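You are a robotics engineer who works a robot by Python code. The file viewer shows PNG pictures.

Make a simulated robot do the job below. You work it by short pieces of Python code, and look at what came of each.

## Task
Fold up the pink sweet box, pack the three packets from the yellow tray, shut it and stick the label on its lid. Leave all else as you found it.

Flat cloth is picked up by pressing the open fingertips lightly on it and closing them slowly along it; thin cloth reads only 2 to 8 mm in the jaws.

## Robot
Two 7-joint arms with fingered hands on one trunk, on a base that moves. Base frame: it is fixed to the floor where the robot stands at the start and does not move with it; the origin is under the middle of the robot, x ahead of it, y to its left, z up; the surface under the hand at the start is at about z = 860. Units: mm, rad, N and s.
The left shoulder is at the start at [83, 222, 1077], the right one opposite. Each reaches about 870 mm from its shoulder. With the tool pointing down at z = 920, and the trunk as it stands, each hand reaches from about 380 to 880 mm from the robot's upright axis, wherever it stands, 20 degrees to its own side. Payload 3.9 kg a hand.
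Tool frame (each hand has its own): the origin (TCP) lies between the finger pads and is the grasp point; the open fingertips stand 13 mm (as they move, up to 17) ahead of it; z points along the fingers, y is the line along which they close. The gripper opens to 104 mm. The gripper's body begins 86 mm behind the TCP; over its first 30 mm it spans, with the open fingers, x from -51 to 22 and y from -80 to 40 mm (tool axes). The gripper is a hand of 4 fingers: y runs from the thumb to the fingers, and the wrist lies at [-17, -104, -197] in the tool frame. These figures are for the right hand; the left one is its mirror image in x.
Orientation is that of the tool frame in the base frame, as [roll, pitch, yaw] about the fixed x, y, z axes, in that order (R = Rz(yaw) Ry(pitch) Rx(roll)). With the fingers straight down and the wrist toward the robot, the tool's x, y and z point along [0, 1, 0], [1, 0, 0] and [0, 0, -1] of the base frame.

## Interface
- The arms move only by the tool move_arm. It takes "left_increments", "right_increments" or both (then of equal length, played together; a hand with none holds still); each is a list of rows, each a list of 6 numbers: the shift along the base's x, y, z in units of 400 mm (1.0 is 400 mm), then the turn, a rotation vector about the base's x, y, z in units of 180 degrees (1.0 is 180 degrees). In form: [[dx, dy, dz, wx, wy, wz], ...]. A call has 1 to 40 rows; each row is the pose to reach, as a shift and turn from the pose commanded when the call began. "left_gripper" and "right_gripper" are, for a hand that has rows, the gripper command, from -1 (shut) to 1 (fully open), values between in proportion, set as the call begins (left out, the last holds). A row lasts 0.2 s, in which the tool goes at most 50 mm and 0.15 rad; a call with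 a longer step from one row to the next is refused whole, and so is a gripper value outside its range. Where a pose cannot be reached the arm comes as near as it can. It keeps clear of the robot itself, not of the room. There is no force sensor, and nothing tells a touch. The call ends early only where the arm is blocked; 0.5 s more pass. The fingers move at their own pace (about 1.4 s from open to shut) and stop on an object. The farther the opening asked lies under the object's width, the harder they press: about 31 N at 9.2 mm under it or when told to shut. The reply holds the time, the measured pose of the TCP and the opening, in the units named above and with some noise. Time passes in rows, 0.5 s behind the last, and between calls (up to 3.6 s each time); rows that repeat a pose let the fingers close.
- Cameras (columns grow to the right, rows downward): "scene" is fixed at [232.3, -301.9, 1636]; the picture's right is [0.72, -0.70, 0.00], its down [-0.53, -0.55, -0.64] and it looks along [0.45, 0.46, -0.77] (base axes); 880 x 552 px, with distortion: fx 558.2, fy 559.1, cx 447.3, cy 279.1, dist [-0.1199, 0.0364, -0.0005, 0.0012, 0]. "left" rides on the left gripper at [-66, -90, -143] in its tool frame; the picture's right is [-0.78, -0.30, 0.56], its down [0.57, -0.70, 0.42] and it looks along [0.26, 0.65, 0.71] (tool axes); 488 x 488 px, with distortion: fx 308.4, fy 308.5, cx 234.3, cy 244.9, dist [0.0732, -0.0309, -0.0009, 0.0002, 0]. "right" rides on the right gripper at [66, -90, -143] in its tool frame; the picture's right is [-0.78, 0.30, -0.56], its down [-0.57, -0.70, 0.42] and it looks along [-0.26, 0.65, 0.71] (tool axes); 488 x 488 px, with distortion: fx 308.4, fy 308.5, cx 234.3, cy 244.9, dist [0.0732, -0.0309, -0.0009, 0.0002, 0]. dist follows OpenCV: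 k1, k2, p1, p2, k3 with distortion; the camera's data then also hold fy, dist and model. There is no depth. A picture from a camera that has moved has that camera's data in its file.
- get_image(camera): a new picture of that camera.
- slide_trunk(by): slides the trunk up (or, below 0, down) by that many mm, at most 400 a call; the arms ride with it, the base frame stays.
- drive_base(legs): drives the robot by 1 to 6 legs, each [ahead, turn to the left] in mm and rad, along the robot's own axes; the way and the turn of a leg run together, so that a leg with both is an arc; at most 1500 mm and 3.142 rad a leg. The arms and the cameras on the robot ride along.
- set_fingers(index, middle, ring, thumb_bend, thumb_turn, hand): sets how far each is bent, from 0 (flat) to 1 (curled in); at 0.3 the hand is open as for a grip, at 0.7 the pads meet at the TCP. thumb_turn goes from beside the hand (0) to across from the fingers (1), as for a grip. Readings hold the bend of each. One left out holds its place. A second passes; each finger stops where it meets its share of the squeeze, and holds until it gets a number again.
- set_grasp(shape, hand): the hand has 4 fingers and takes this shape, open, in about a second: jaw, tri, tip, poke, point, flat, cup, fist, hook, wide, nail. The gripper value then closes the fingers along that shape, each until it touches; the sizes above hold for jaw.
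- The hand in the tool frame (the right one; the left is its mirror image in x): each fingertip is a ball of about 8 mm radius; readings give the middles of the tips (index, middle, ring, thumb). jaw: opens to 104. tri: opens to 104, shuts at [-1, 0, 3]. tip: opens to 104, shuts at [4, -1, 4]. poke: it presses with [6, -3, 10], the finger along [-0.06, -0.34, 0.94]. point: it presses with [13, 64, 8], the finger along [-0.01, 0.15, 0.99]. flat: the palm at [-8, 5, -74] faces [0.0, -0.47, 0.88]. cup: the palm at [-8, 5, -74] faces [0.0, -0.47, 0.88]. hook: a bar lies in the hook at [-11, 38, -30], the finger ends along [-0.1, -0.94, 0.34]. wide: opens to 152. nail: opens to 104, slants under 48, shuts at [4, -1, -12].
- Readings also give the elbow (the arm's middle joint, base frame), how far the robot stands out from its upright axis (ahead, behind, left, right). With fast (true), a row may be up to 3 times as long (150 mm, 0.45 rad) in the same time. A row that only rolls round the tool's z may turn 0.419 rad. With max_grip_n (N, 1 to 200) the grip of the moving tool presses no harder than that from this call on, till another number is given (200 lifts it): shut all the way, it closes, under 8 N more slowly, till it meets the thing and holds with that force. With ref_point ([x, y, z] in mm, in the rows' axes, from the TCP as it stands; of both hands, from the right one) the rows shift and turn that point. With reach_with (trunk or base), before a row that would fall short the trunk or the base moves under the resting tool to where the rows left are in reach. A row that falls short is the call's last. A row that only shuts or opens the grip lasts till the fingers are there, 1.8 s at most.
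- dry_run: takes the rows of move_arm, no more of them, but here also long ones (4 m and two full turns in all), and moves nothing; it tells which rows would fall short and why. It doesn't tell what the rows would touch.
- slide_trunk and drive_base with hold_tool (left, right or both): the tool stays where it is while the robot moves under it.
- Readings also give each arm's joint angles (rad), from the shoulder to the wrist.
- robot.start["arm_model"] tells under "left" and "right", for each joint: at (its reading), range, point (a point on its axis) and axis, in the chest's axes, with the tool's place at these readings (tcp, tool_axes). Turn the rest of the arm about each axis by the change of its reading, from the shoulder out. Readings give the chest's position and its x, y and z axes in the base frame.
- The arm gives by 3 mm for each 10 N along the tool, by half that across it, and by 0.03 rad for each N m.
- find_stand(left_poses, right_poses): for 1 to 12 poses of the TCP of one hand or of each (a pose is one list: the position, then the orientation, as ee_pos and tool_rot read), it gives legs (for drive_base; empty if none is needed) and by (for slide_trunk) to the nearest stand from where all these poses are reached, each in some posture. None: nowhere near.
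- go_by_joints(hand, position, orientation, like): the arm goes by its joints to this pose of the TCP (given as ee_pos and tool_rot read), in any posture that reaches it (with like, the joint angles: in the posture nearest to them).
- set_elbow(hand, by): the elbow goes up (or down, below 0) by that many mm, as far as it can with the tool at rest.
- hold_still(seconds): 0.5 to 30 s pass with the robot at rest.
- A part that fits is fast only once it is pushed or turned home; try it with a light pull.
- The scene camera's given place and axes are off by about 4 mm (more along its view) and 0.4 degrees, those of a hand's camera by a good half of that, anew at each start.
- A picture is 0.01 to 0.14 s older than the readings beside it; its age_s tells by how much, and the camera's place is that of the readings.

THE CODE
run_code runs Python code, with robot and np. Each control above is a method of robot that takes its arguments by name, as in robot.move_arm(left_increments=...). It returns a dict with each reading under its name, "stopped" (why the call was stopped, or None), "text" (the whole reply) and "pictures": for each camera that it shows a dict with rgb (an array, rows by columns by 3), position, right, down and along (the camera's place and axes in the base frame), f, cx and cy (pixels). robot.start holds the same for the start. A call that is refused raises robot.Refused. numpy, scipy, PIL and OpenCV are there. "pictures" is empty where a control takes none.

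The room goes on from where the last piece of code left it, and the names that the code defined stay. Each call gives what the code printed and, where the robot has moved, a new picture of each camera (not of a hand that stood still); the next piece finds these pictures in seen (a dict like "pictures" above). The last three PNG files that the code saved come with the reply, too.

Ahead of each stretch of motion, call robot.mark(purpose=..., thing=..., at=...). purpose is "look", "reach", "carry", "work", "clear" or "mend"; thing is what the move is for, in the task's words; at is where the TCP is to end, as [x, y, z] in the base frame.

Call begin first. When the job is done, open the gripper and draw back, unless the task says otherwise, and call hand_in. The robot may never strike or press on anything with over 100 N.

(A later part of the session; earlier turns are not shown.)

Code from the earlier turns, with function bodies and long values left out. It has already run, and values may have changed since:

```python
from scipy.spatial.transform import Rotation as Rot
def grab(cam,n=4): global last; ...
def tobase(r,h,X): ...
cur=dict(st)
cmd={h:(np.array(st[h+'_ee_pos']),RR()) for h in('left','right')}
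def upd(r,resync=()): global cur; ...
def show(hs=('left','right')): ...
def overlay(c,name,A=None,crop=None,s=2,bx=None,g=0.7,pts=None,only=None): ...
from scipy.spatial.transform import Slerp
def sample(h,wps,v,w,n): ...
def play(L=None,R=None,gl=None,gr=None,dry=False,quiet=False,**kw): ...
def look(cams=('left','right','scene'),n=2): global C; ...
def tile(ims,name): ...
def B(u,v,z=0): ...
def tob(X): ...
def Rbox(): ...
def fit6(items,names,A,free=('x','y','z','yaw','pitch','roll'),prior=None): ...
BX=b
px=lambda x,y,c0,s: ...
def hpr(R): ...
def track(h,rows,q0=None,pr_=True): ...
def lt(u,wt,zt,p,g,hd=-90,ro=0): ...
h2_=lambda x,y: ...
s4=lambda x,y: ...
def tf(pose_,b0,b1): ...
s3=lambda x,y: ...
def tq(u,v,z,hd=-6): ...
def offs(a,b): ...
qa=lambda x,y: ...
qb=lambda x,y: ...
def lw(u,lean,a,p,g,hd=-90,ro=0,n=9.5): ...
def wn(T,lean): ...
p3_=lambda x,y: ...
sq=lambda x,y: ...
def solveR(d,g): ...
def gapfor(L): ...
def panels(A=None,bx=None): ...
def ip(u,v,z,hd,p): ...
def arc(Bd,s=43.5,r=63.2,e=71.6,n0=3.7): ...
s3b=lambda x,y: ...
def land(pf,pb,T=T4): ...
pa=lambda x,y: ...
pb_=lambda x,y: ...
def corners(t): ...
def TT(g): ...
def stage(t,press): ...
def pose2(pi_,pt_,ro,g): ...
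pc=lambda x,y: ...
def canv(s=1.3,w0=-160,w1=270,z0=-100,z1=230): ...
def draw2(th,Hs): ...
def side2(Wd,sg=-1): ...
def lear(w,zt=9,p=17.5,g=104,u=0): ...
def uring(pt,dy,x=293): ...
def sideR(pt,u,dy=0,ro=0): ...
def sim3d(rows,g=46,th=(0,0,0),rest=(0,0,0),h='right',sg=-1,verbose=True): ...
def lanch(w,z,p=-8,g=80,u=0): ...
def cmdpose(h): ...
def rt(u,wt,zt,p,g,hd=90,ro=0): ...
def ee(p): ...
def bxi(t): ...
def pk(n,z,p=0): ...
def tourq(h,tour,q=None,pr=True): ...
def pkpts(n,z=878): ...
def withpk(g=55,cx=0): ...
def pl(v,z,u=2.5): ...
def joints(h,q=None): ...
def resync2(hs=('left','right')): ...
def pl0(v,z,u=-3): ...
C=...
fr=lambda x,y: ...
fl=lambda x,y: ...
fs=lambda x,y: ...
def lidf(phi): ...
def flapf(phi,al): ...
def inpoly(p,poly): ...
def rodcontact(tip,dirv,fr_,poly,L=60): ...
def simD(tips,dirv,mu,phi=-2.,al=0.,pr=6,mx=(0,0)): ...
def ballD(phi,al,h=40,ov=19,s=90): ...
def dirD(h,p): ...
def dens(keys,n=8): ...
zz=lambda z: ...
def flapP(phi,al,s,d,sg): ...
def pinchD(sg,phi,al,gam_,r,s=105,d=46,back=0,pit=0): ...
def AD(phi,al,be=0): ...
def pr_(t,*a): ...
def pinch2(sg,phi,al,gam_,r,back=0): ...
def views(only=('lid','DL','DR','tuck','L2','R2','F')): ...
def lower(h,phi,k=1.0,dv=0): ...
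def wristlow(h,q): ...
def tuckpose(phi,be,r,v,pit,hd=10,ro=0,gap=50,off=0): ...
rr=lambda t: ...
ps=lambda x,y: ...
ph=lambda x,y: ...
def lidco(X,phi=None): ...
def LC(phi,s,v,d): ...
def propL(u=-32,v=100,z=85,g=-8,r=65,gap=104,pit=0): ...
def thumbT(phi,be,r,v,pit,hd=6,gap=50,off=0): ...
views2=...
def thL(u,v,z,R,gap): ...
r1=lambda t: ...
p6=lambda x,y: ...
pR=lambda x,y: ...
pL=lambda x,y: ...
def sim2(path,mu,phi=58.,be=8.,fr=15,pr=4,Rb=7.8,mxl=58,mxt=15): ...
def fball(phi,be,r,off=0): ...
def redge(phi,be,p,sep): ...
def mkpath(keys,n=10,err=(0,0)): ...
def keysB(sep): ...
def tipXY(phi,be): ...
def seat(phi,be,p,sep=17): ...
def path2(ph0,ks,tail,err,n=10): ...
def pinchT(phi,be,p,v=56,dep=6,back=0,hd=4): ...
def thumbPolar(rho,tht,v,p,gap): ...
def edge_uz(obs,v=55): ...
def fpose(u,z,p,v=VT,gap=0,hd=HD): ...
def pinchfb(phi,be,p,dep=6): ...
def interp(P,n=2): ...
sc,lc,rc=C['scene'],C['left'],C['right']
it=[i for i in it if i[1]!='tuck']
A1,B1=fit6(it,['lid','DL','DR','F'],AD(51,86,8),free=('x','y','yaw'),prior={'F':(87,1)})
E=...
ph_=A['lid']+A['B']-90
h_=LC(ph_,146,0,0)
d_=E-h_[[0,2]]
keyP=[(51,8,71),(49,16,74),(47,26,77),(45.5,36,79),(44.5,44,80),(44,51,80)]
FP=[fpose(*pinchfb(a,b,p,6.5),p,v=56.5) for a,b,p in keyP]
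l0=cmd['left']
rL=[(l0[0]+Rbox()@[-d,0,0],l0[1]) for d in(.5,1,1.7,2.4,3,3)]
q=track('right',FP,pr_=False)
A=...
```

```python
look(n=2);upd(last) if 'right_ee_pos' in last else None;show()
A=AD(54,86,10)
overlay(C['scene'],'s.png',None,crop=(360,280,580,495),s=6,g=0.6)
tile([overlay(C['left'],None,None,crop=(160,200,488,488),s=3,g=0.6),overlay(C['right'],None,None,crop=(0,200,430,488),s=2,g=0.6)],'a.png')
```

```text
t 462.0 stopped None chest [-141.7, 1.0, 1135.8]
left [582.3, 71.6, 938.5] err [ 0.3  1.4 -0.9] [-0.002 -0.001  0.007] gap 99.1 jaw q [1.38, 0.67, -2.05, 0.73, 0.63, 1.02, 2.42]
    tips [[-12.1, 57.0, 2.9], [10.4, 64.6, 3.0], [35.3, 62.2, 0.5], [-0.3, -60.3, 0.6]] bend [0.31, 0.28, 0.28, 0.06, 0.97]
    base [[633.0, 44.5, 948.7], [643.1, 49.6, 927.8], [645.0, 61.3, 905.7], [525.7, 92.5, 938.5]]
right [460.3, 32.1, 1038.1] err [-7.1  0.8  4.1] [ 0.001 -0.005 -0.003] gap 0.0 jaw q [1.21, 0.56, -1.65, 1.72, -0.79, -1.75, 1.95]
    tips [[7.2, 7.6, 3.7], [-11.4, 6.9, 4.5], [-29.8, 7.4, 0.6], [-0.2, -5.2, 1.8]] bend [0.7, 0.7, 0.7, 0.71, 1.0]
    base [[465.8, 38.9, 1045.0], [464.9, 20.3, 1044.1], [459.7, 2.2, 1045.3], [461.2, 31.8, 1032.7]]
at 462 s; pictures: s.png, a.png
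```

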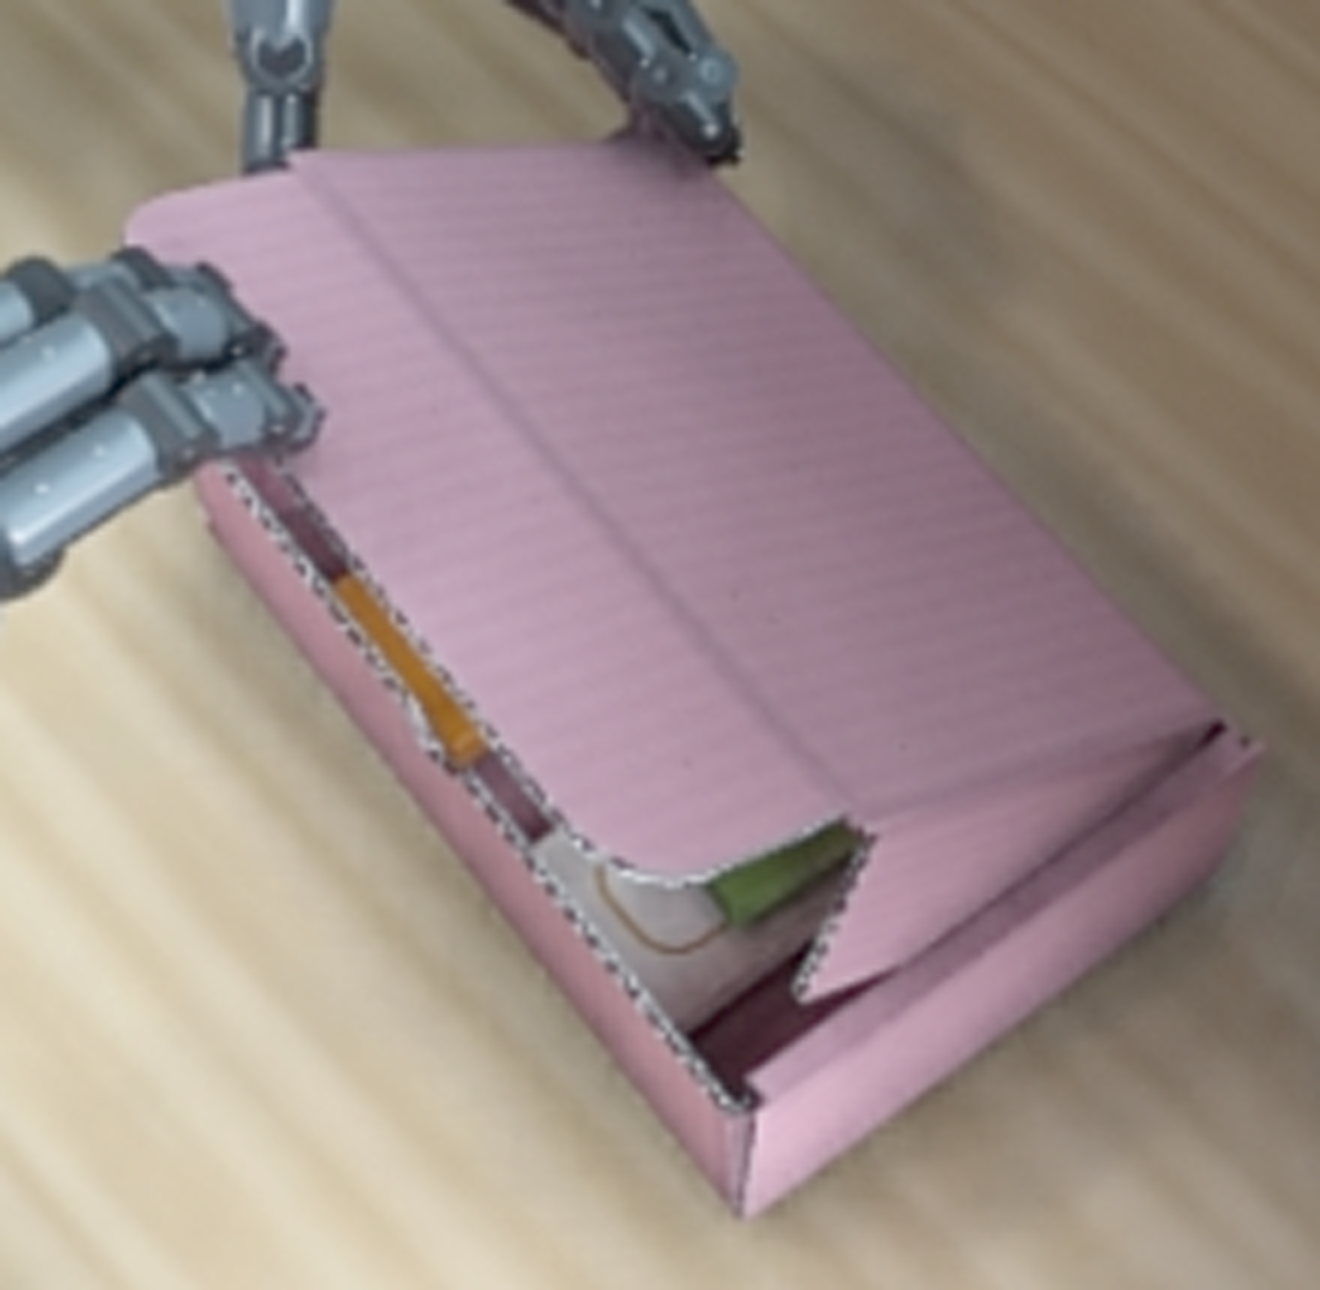

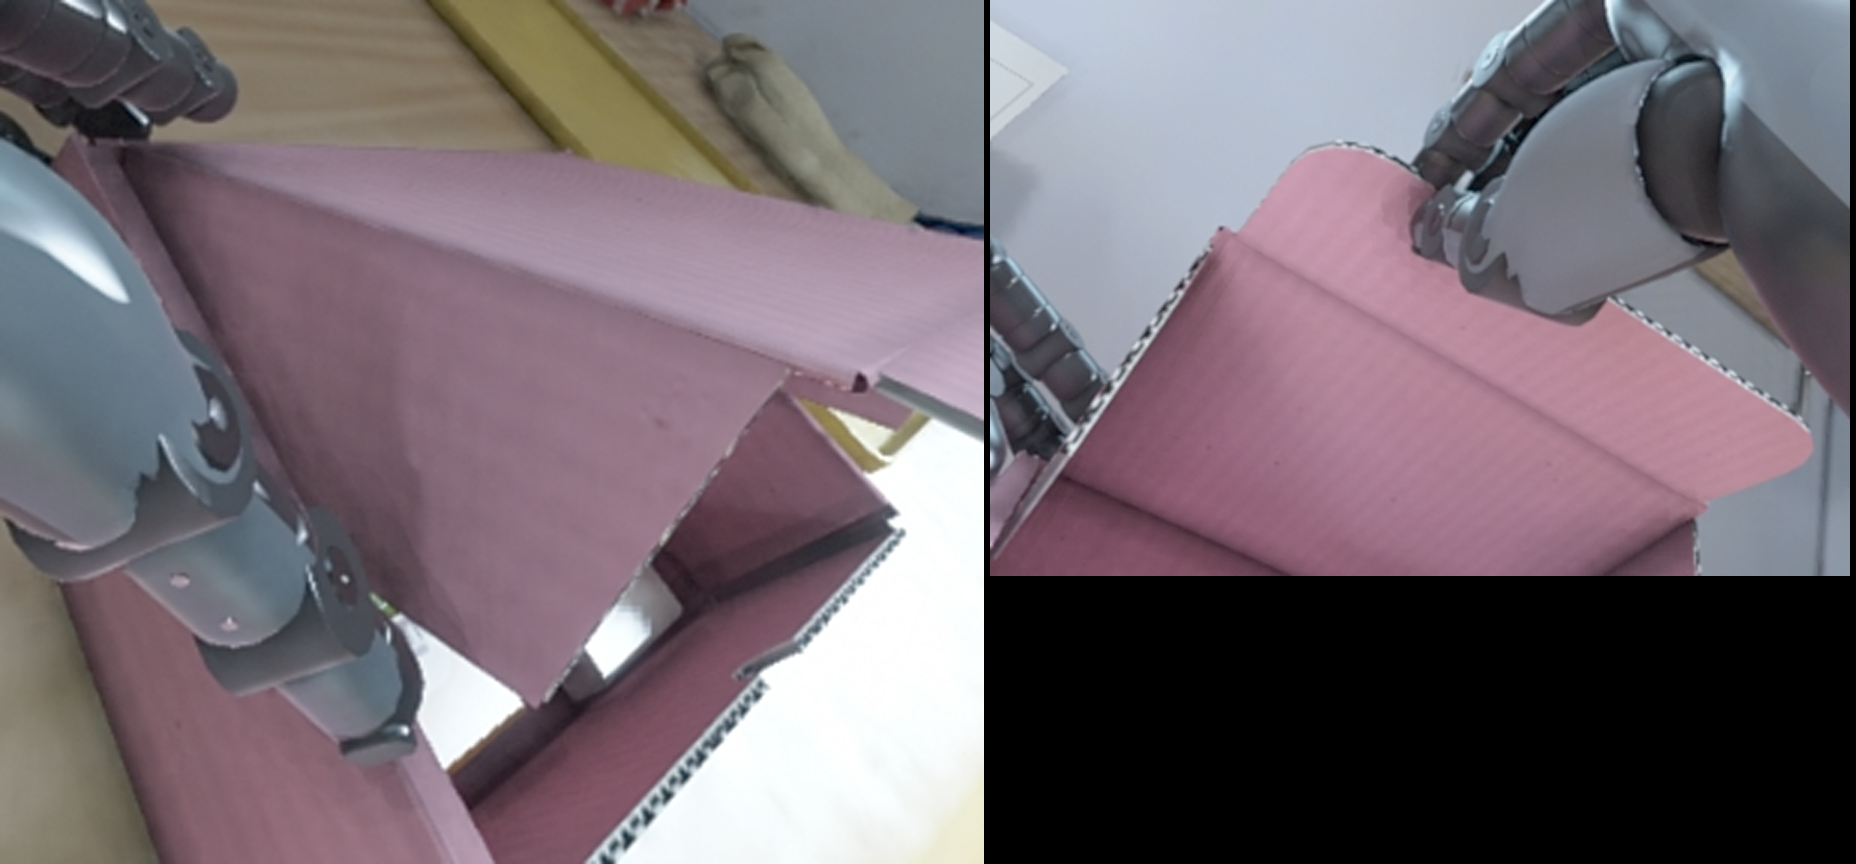

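```python
sc,lc,rc=C['scene'],C['left'],C['right']
p6=lambda x,y:px(x,y,(360,280),6);pL=lambda x,y:px(x,y,(160,200),3);pR=lambda x,y:px(x-990,y,(0,200),2)
it=[(sc,'R1',0,p6(746,1215)),(sc,'R1',2,p6(1262,748)),(sc,'F',8,p6(745,1105)),(sc,'DR',5,p6(803,996)),(sc,'lid',3,p6(860,818)),(sc,'lid',2,p6(293,163)),(sc,'F',1,p6(212,525)),
(lc,'DL',5,pL(538,704)),(lc,'lid',2,pL(862,390)),(lc,'F',8,pL(900,530)),(lc,'F',5,pL(737,672)),(lc,'L1',2,pL(80,145)),(rc,'lid',2,pR(1224,235)),(rc,'lid',3,pR(1703,510))]
fit6(it,['lid','DL','DR','F','B'],AD(54,86,10),free=('x','y','yaw','pitch'),prior={'F':(87,1),'B':(88,1)})
A1,B1=fit6(it,['lid','DL','DR','F'],AD(54,86,10),free=('x','y','yaw'),prior={'F':(87,1)})
BX.update(B1);A=A1
E=edge_uz([(rc,[pR(x,y) for x,y in((1370,151),(1410,170),(1615,302),(1700,355),(1775,405))]),(sc,[p6(x,y) for x,y in((290,480),(380,600),(470,725),(555,828))])]);print(E)
ph_=A['lid']+A['B']-90;h_=LC(ph_,146,0,0);d_=E-h_[[0,2]];print('phi',ph_,'len',np.hypot(*d_),'psi',np.degrees(np.arctan2(-d_[0],d_[1])))
A['tuck']=np.degrees(np.arctan2(-d_[0],d_[1]))-ph_+1.4;print(A['tuck']);views2()
print(lidco(tobase(cur,'right',cur['right_fingertips'])).tolist(),lidco(B(E[0],55,E[1])),tob(tobase(cur,'left',cur['left_fingertips'])).tolist())
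```

```text
{'lid': 57.7, 'DL': 87.5, 'DR': 86.8, 'F': 87.4, 'B': 87.9} {'x': 548.5, 'y': -38.3, 'z': 862.4, 'yaw': -8.5, 'pitch': -0.3, 'roll': 0.0} res [0.5 1.1 1.2 0.2 1.4 0.9 2.3 0.  1.5 1.3 1.7 2.9 2.2 4.2]
{'lid': 58.2, 'DL': 87.5, 'DR': 87.0, 'F': 87.6} {'x': 547.8, 'y': -38.2, 'z': 862.4, 'yaw': -8.4, 'pitch': 0.0, 'roll': 0.0} res [0.8 1.1 1.1 0.3 1.3 1.  2.3 0.1 1.8 1.8 2.5 2.2 1.9 4.2]
[-99.50073864 177.18628003]
phi 55.838112917296826 len 60.86280347195938 psi 63.97700431936258
9.538891402065753
[[203.4, 64.2, 0.1], [201.4, 45.7, -0.1], [204.2, 27.1, 0.3], [199.5, 56.5, 12.3]] [[206.3  55.    8.6]] [[72.1, 94.3, 86.3], [81.3, 100.8, 65.4], [81.5, 112.7, 43.3], [-41.0, 126.0, 76.1]]
at 462 s; pictures: s.png, a.png
```

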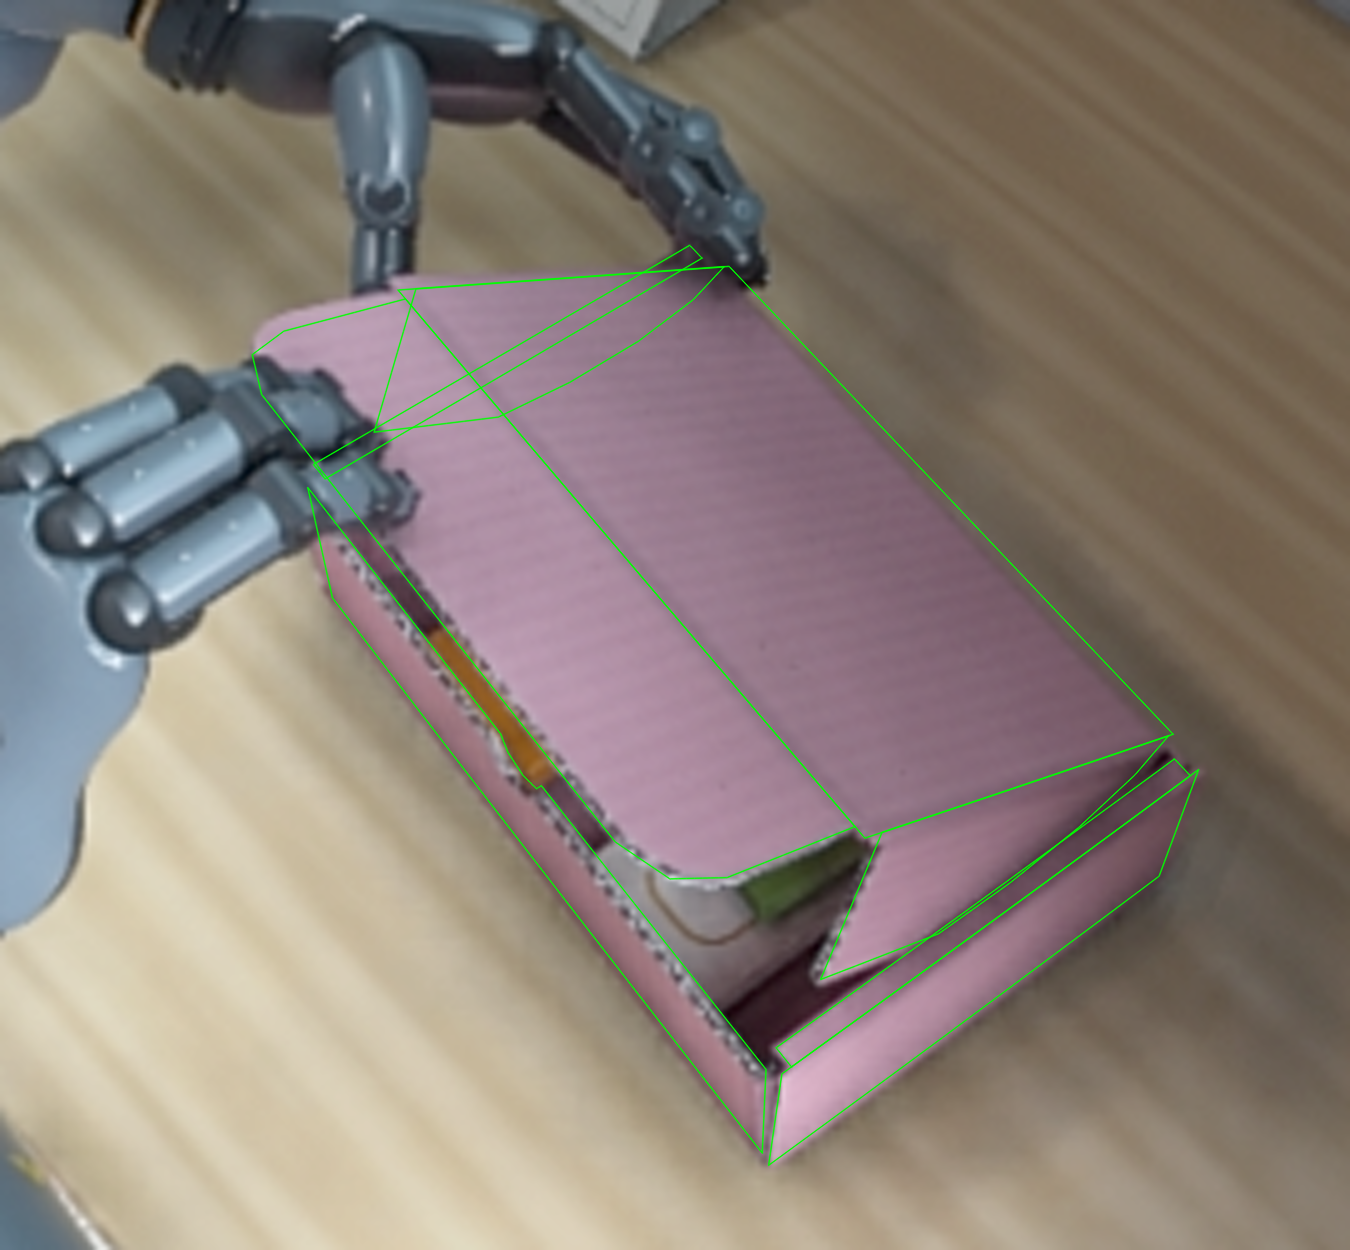

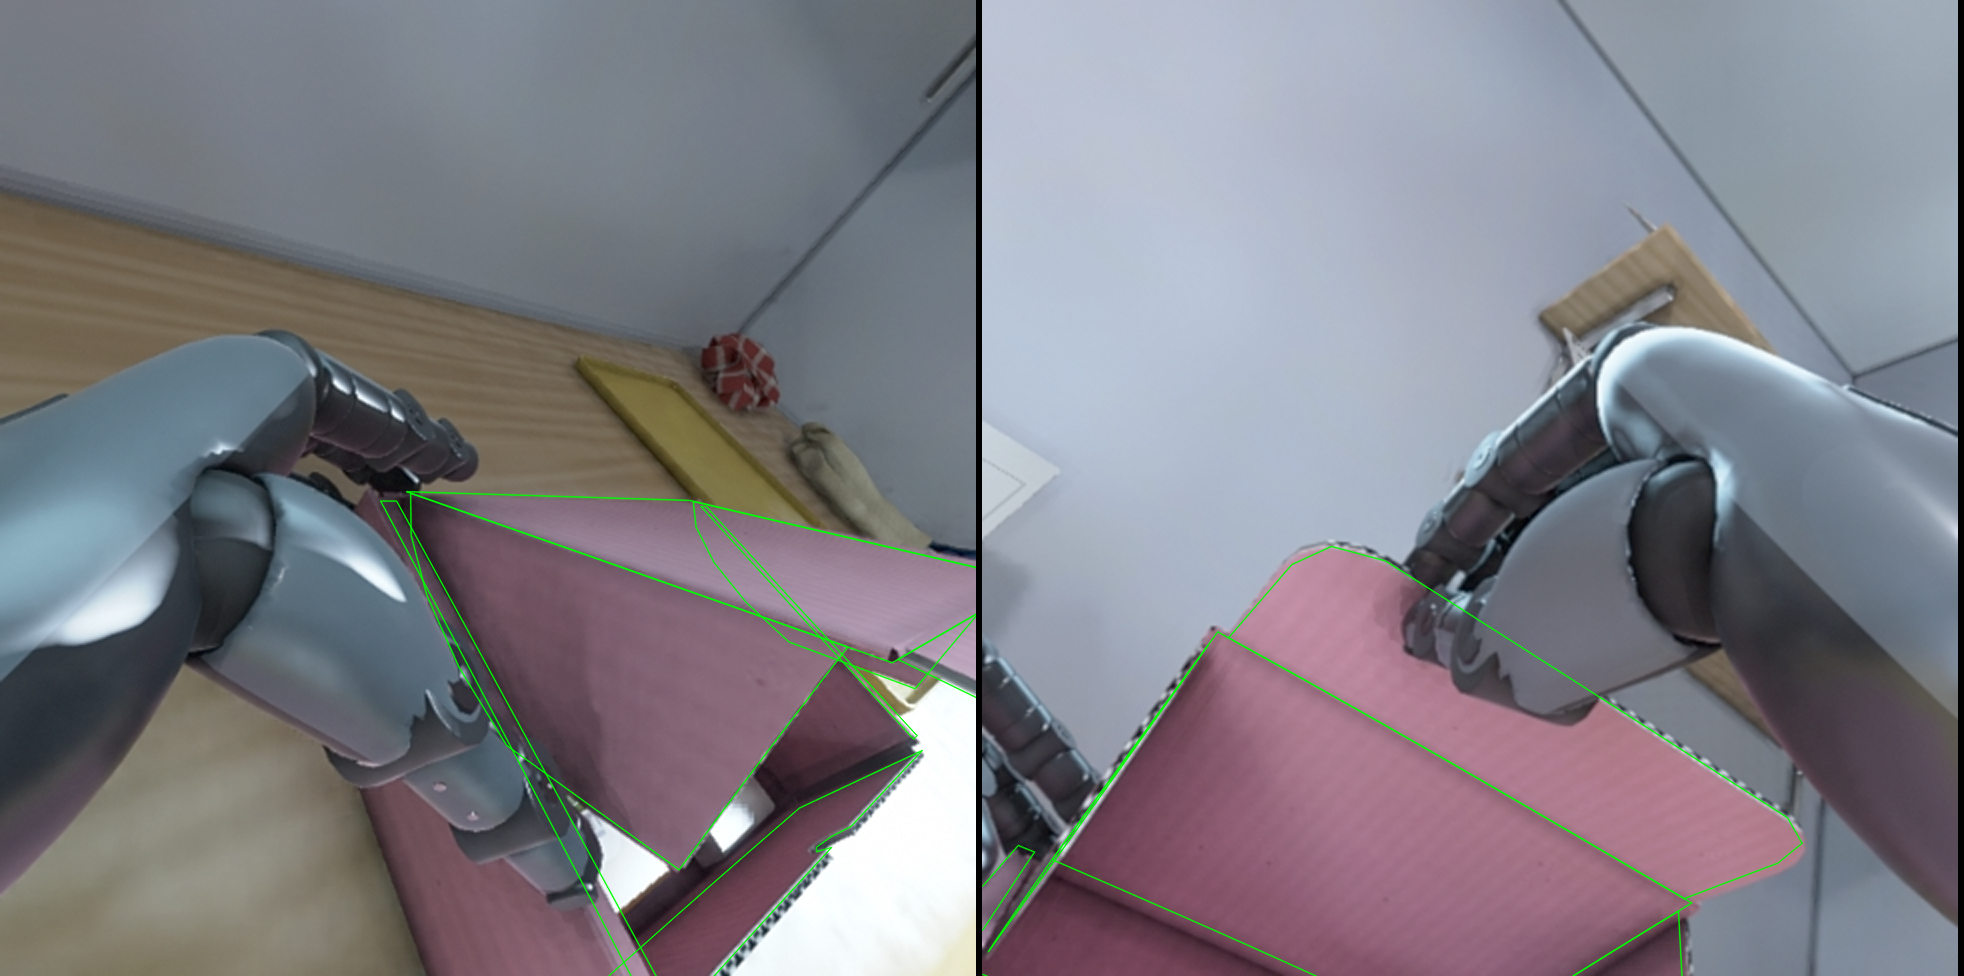

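```python
BXl=dict(BX);BX.update(x=544.5,y=-37.3,yaw=-8.4)
g1=pinchT(54.3,1.5,66,v=56.5,dep=11.5)
print(tob(cmd['right'][0]),tob(cur['right_ee_pos']),tob(g1[0]))
robot.mark(purpose='mend',thing='take the tuck flap deeper to break its crease by turning',at=[float(x) for x in g1[0]])
rR=sample('right',[g1],30,.07,4)
play(None,rR,gr=10,quiet=True)
if cur['right_finger_gap']<5: upd(robot.hold_still(seconds=0.6))
show()
look();A=AD(53.5,86,1.5);views2();print(lidco(tobase(cur,'right',cur['right_fingertips'])).tolist())
```

```text
[[-86.3  56.6 171.6]] [[-93.4  56.4 175.7]] [[-87.1  56.3 186.2]]
t 463.3 stopped None chest [-139.6, -0.8, 1132.1]
left [581.6, 70.3, 937.6] err [-0.4  0.1 -1.8] [-0.002  0.003  0.003] gap 97.7 jaw q [1.39, 0.68, -2.05, 0.75, 0.62, 1.02, 2.42]
    tips [[-12.1, 57.0, 2.9], [10.9, 55.2, 4.9], [34.7, 58.9, 0.7], [-0.3, -60.3, 0.6]] bend [0.31, 0.34, 0.3, 0.12, 0.97]
    base [[632.2, 43.0, 947.7], [632.9, 49.9, 925.6], [640.9, 60.5, 905.0], [525.1, 91.4, 937.8]]
right [466.5, 29.5, 1049.5] err [-0.1 -1.6  0.9] [ 0.004  0.003 -0.006] gap 9.9 jaw q [1.23, 0.63, -1.52, 1.88, -0.52, -1.68, 1.82]
    tips [[7.8, 13.4, 4.1], [-11.2, 13.2, 3.4], [-30.7, 14.8, 1.0], [-1.0, -12.2, 2.3]] bend [0.66, 0.66, 0.65, 0.66, 1.0]
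    base [[476.3, 36.5, 1060.1], [474.1, 17.6, 1060.1], [470.9, -1.7, 1062.5], [463.5, 28.8, 1037.4]]
[[200.8, 63.0, -12.1], [200.4, 44.0, -12.4], [202.1, 24.4, -14.2], [196.6, 53.6, 13.0]]
at 463 s; pictures: scene, right, s.png, a.png
```

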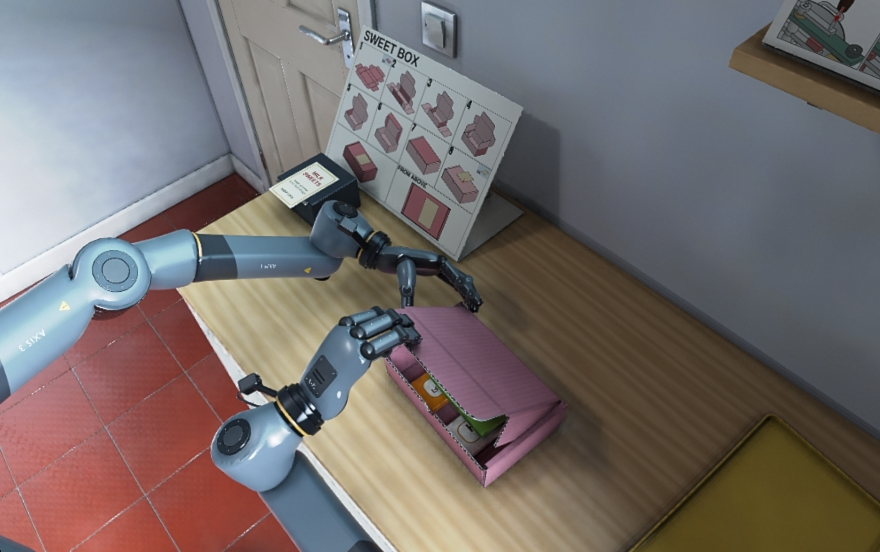

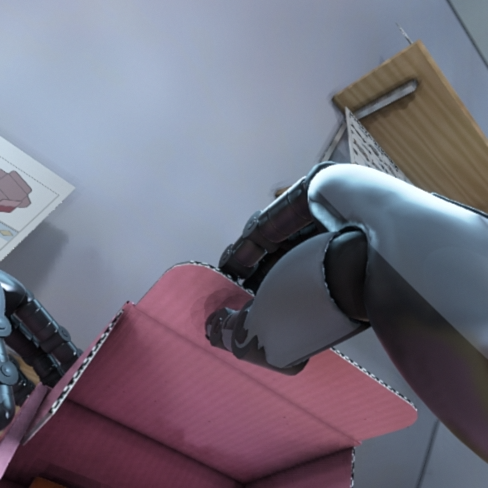

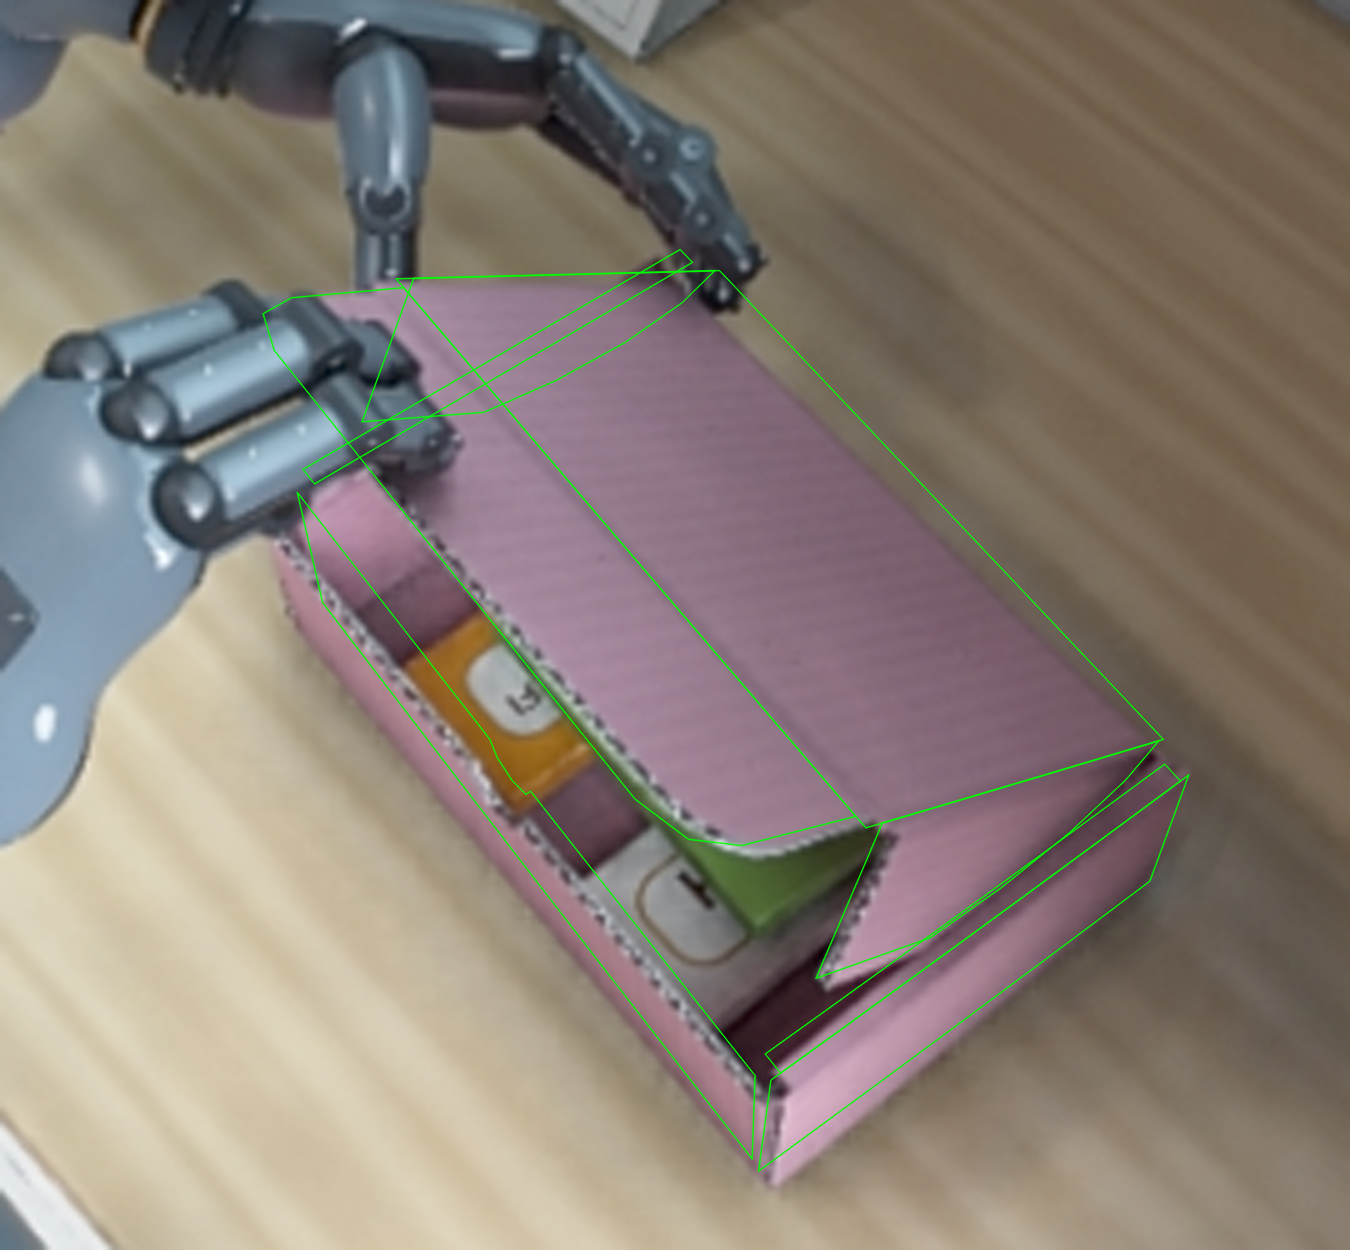

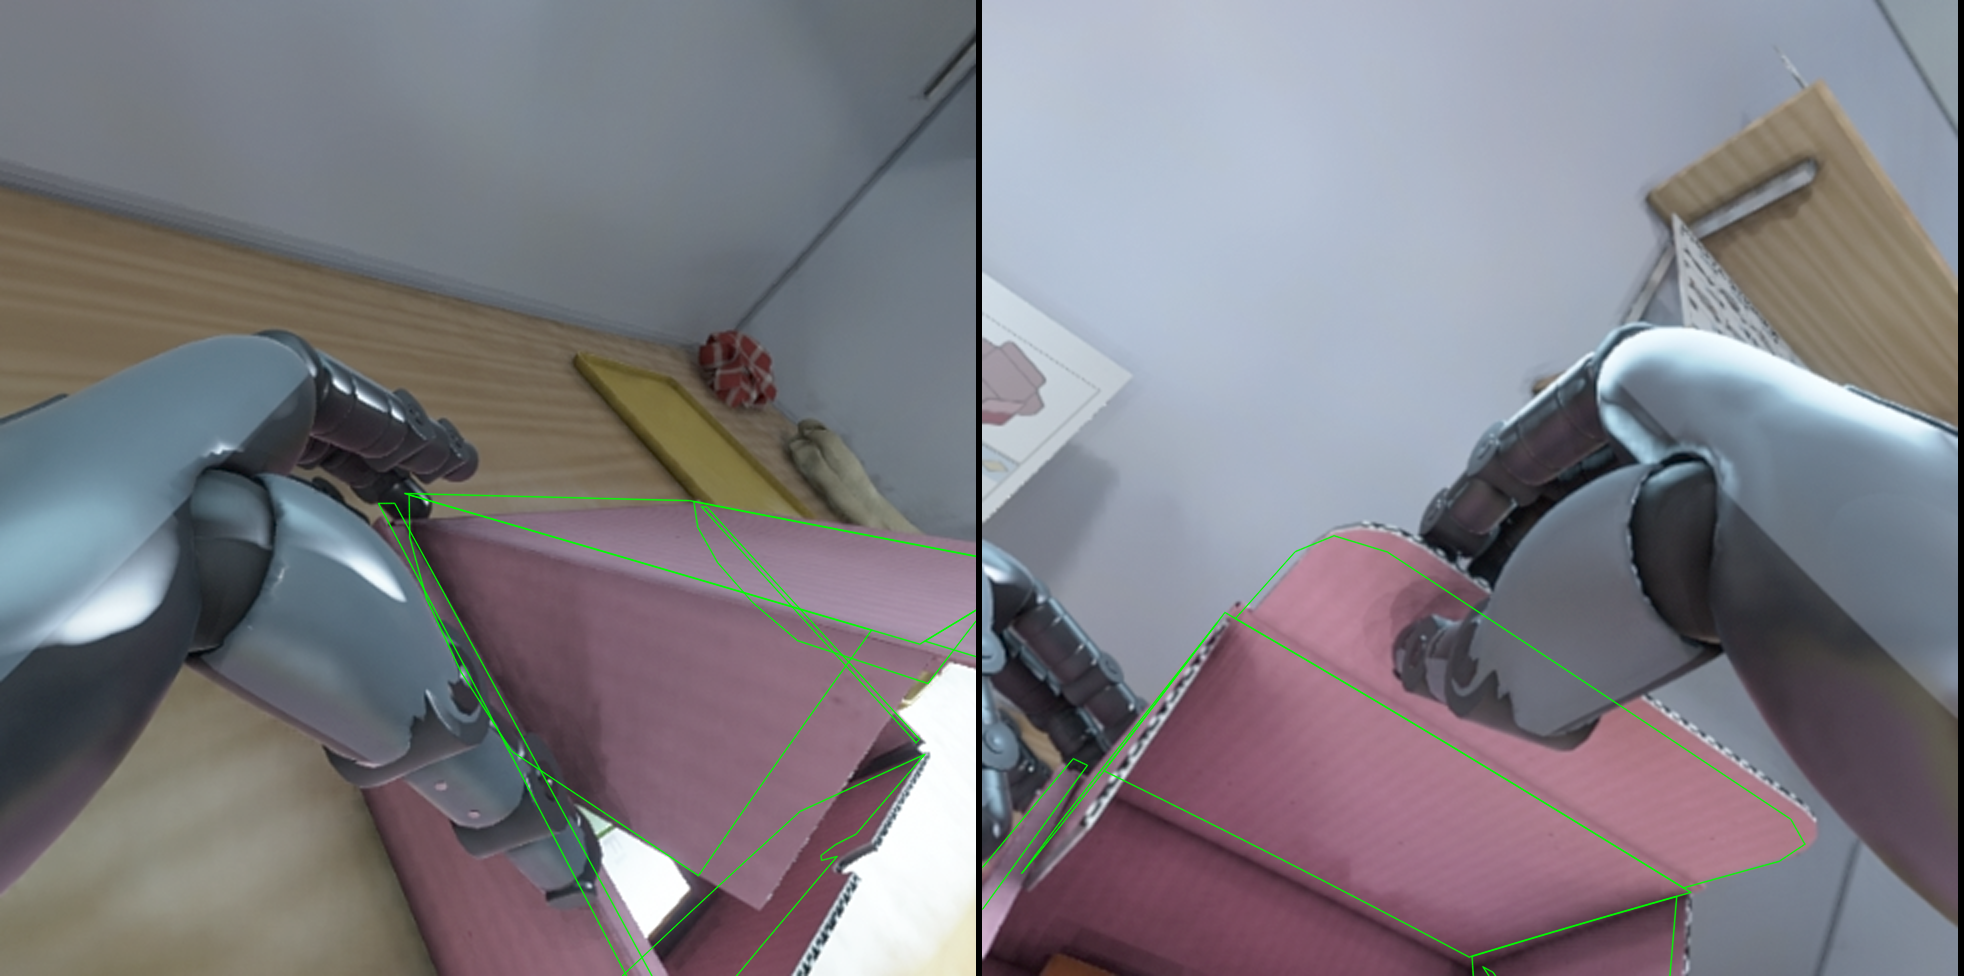

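```python
look();sc,lc,rc=C['scene'],C['left'],C['right']
it=[(sc,'R1',0,ps(775,1187)),(sc,'R1',2,ps(1186,775)),(sc,'F',8,ps(772,1093)),(sc,'DR',5,ps(827,987)),(sc,'lid',3,ps(884,826)),(sc,'F',1,ps(296,622)),(sc,'F',5,ps(508,812)),
(lc,'DL',5,ph(760,908)),(lc,'F',8,ph(926,755)),(lc,'F',5,ph(835,866)),(lc,'L1',2,ph(378,524)),(rc,'lid',2,ph(1240-982,608)),(rc,'DL',5,ph(1030-982,887)),(rc,'lid',3,ph(1700-982,888))]
A1,B1=fit6(it,['lid','DL','DR','F'],AD(52,86,1),free=('x','y','yaw'),prior={'F':(87,1)})
BX.update(B1);A=A1
E=edge_uz([(rc,[ph(x-982,y) for x,y in((1420,537),(1480,580),(1650,698),(1720,748),(1780,792))]),(sc,[ps(x,y) for x,y in((412,512),(500,620),(590,725),(680,815))])]);print(E)
ph_=A['lid']+A['B']-90;h_=LC(ph_,146,0,0);d_=E-h_[[0,2]];print('phi',ph_,'len',np.hypot(*d_),'psi',np.degrees(np.arctan2(-d_[0],d_[1])))
A['tuck']=np.degrees(np.arctan2(-d_[0],d_[1]))-ph_+1.4;print(A['tuck']);views2()
print(lidco(tobase(cur,'right',cur['right_fingertips'])).tolist(),lidco(B(E[0],55,E[1])),tob(tobase(cur,'left',cur['left_fingertips'])).tolist(),np.round(hpr(cmd['right'][1])),np.round(hpr(cmd['left'][1])))
```

```text
{'lid': 54.9, 'DL': 89.8, 'DR': 85.8, 'F': 87.4} {'x': 538.8, 'y': -37.9, 'z': 862.4, 'yaw': -5.4, 'pitch': 0.0, 'roll': 0.0} res [ 1.   1.8  1.   0.3  1.4  2.3  1.5  1.2  2.3  2.1  2.3  3.  36.1  2. ]
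[-86.90449304 198.74702533]
phi 52.52711236118262 len 62.67318543631491 psi 48.629053389973066
-2.498058971209551
[[193.8, 68.2, -14.2], [194.2, 49.2, -13.9], [196.7, 29.6, -15.0], [189.6, 59.3, 11.1]] [[208.5  55.   -4.2]] [[85.3, 89.4, 85.3], [85.4, 96.3, 63.2], [92.4, 107.6, 42.6], [-25.8, 127.5, 75.4]] [ 1. 66. -0.] [-16.  -0. -68.]
at 463 s; pictures: s.png, a.png
```

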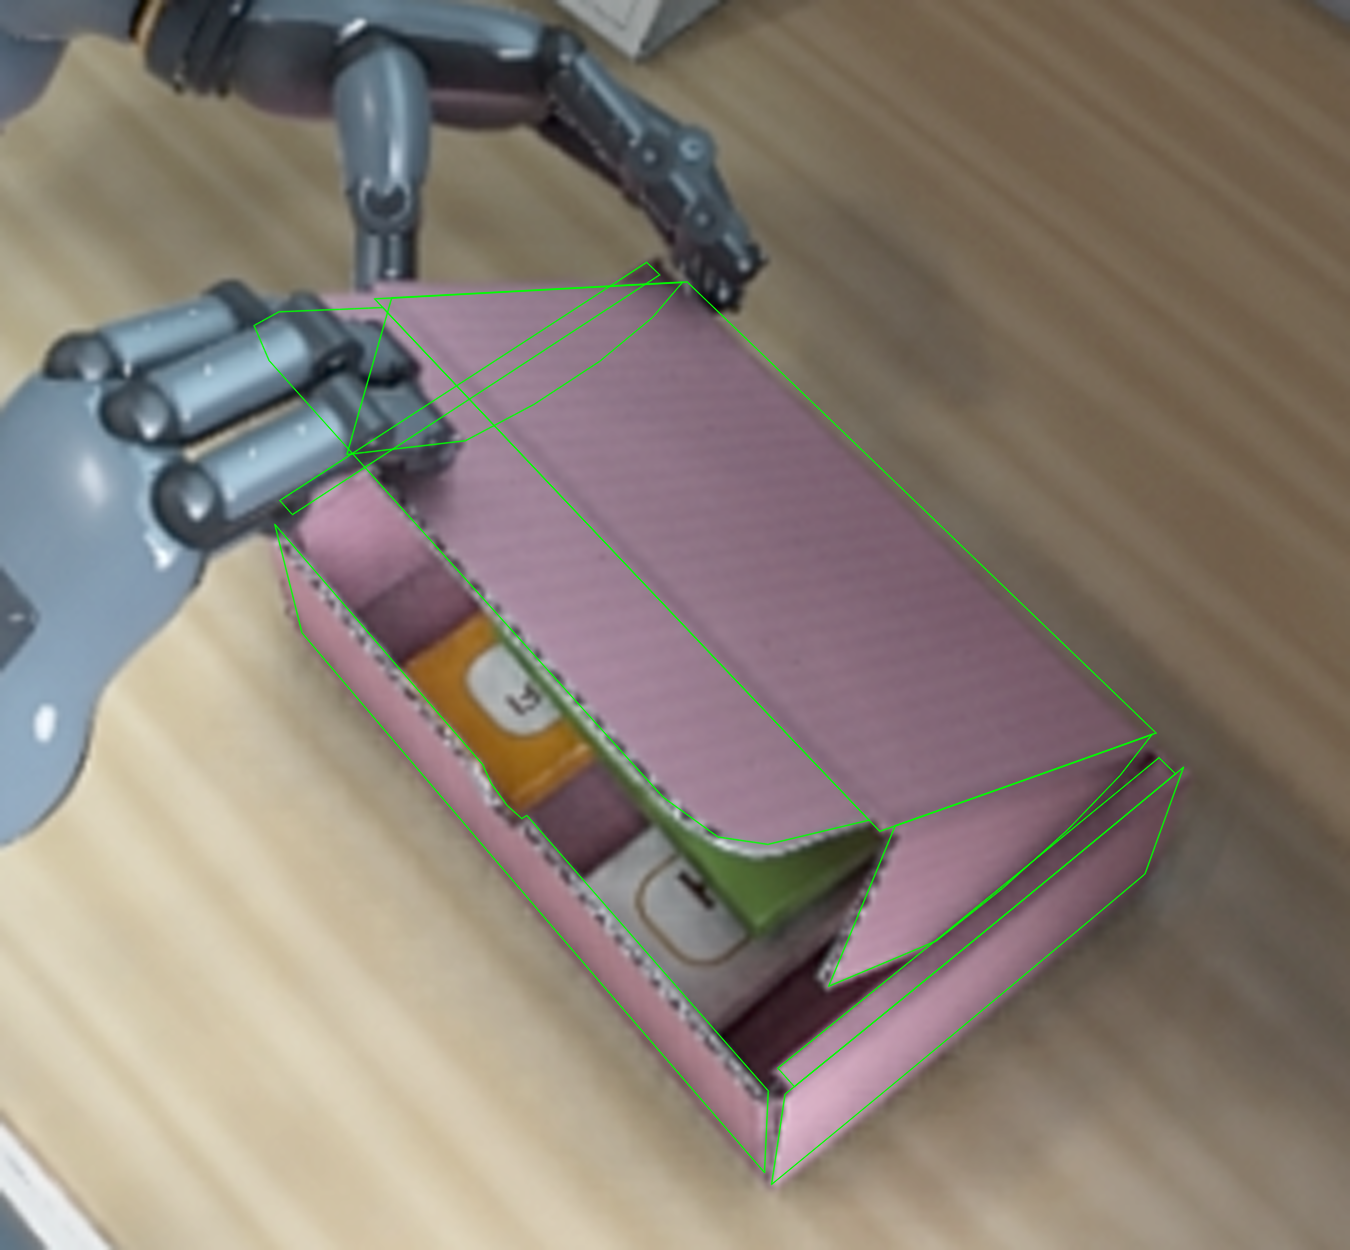

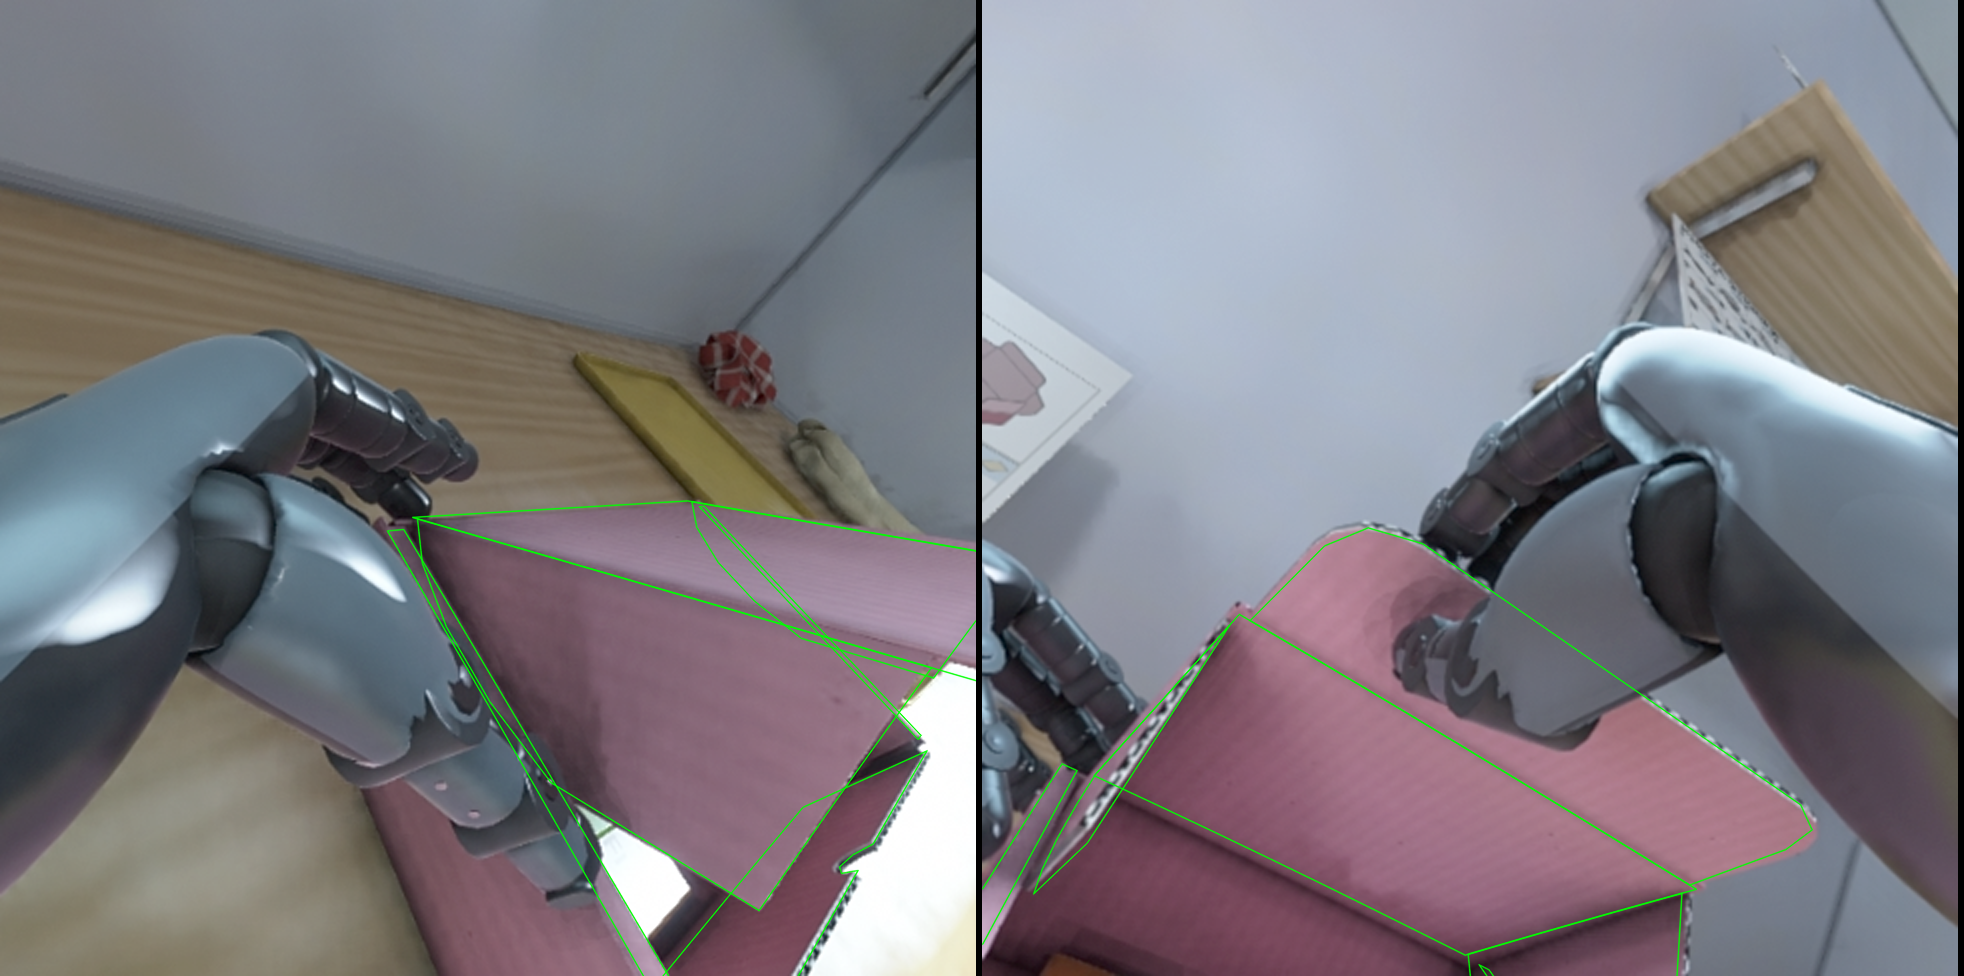

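```python
C=views2()
show()
```

```text
t 463.3 stopped None chest [-139.6, -0.8, 1132.1]
left [581.6, 70.3, 937.6] err [-0.4  0.1 -1.8] [-0.002  0.003  0.003] gap 97.7 jaw q [1.39, 0.68, -2.05, 0.75, 0.62, 1.02, 2.42]
    tips [[-12.1, 57.0, 2.9], [10.9, 55.2, 4.9], [34.7, 58.9, 0.7], [-0.3, -60.3, 0.6]] bend [0.31, 0.34, 0.3, 0.12, 0.97]
    base [[632.2, 43.0, 947.7], [632.9, 49.9, 925.6], [640.9, 60.5, 905.0], [525.1, 91.4, 937.8]]
right [466.5, 29.5, 1049.5] err [-0.1 -1.6  0.9] [ 0.004  0.003 -0.006] gap 9.9 jaw q [1.23, 0.63, -1.52, 1.88, -0.52, -1.68, 1.82]
    tips [[7.8, 13.4, 4.1], [-11.2, 13.2, 3.4], [-30.7, 14.8, 1.0], [-1.0, -12.2, 2.3]] bend [0.66, 0.66, 0.65, 0.66, 1.0]
    base [[476.3, 36.5, 1060.1], [474.1, 17.6, 1060.1], [470.9, -1.7, 1062.5], [463.5, 28.8, 1037.4]]
at 463 s; pictures: s.png, a.png
```

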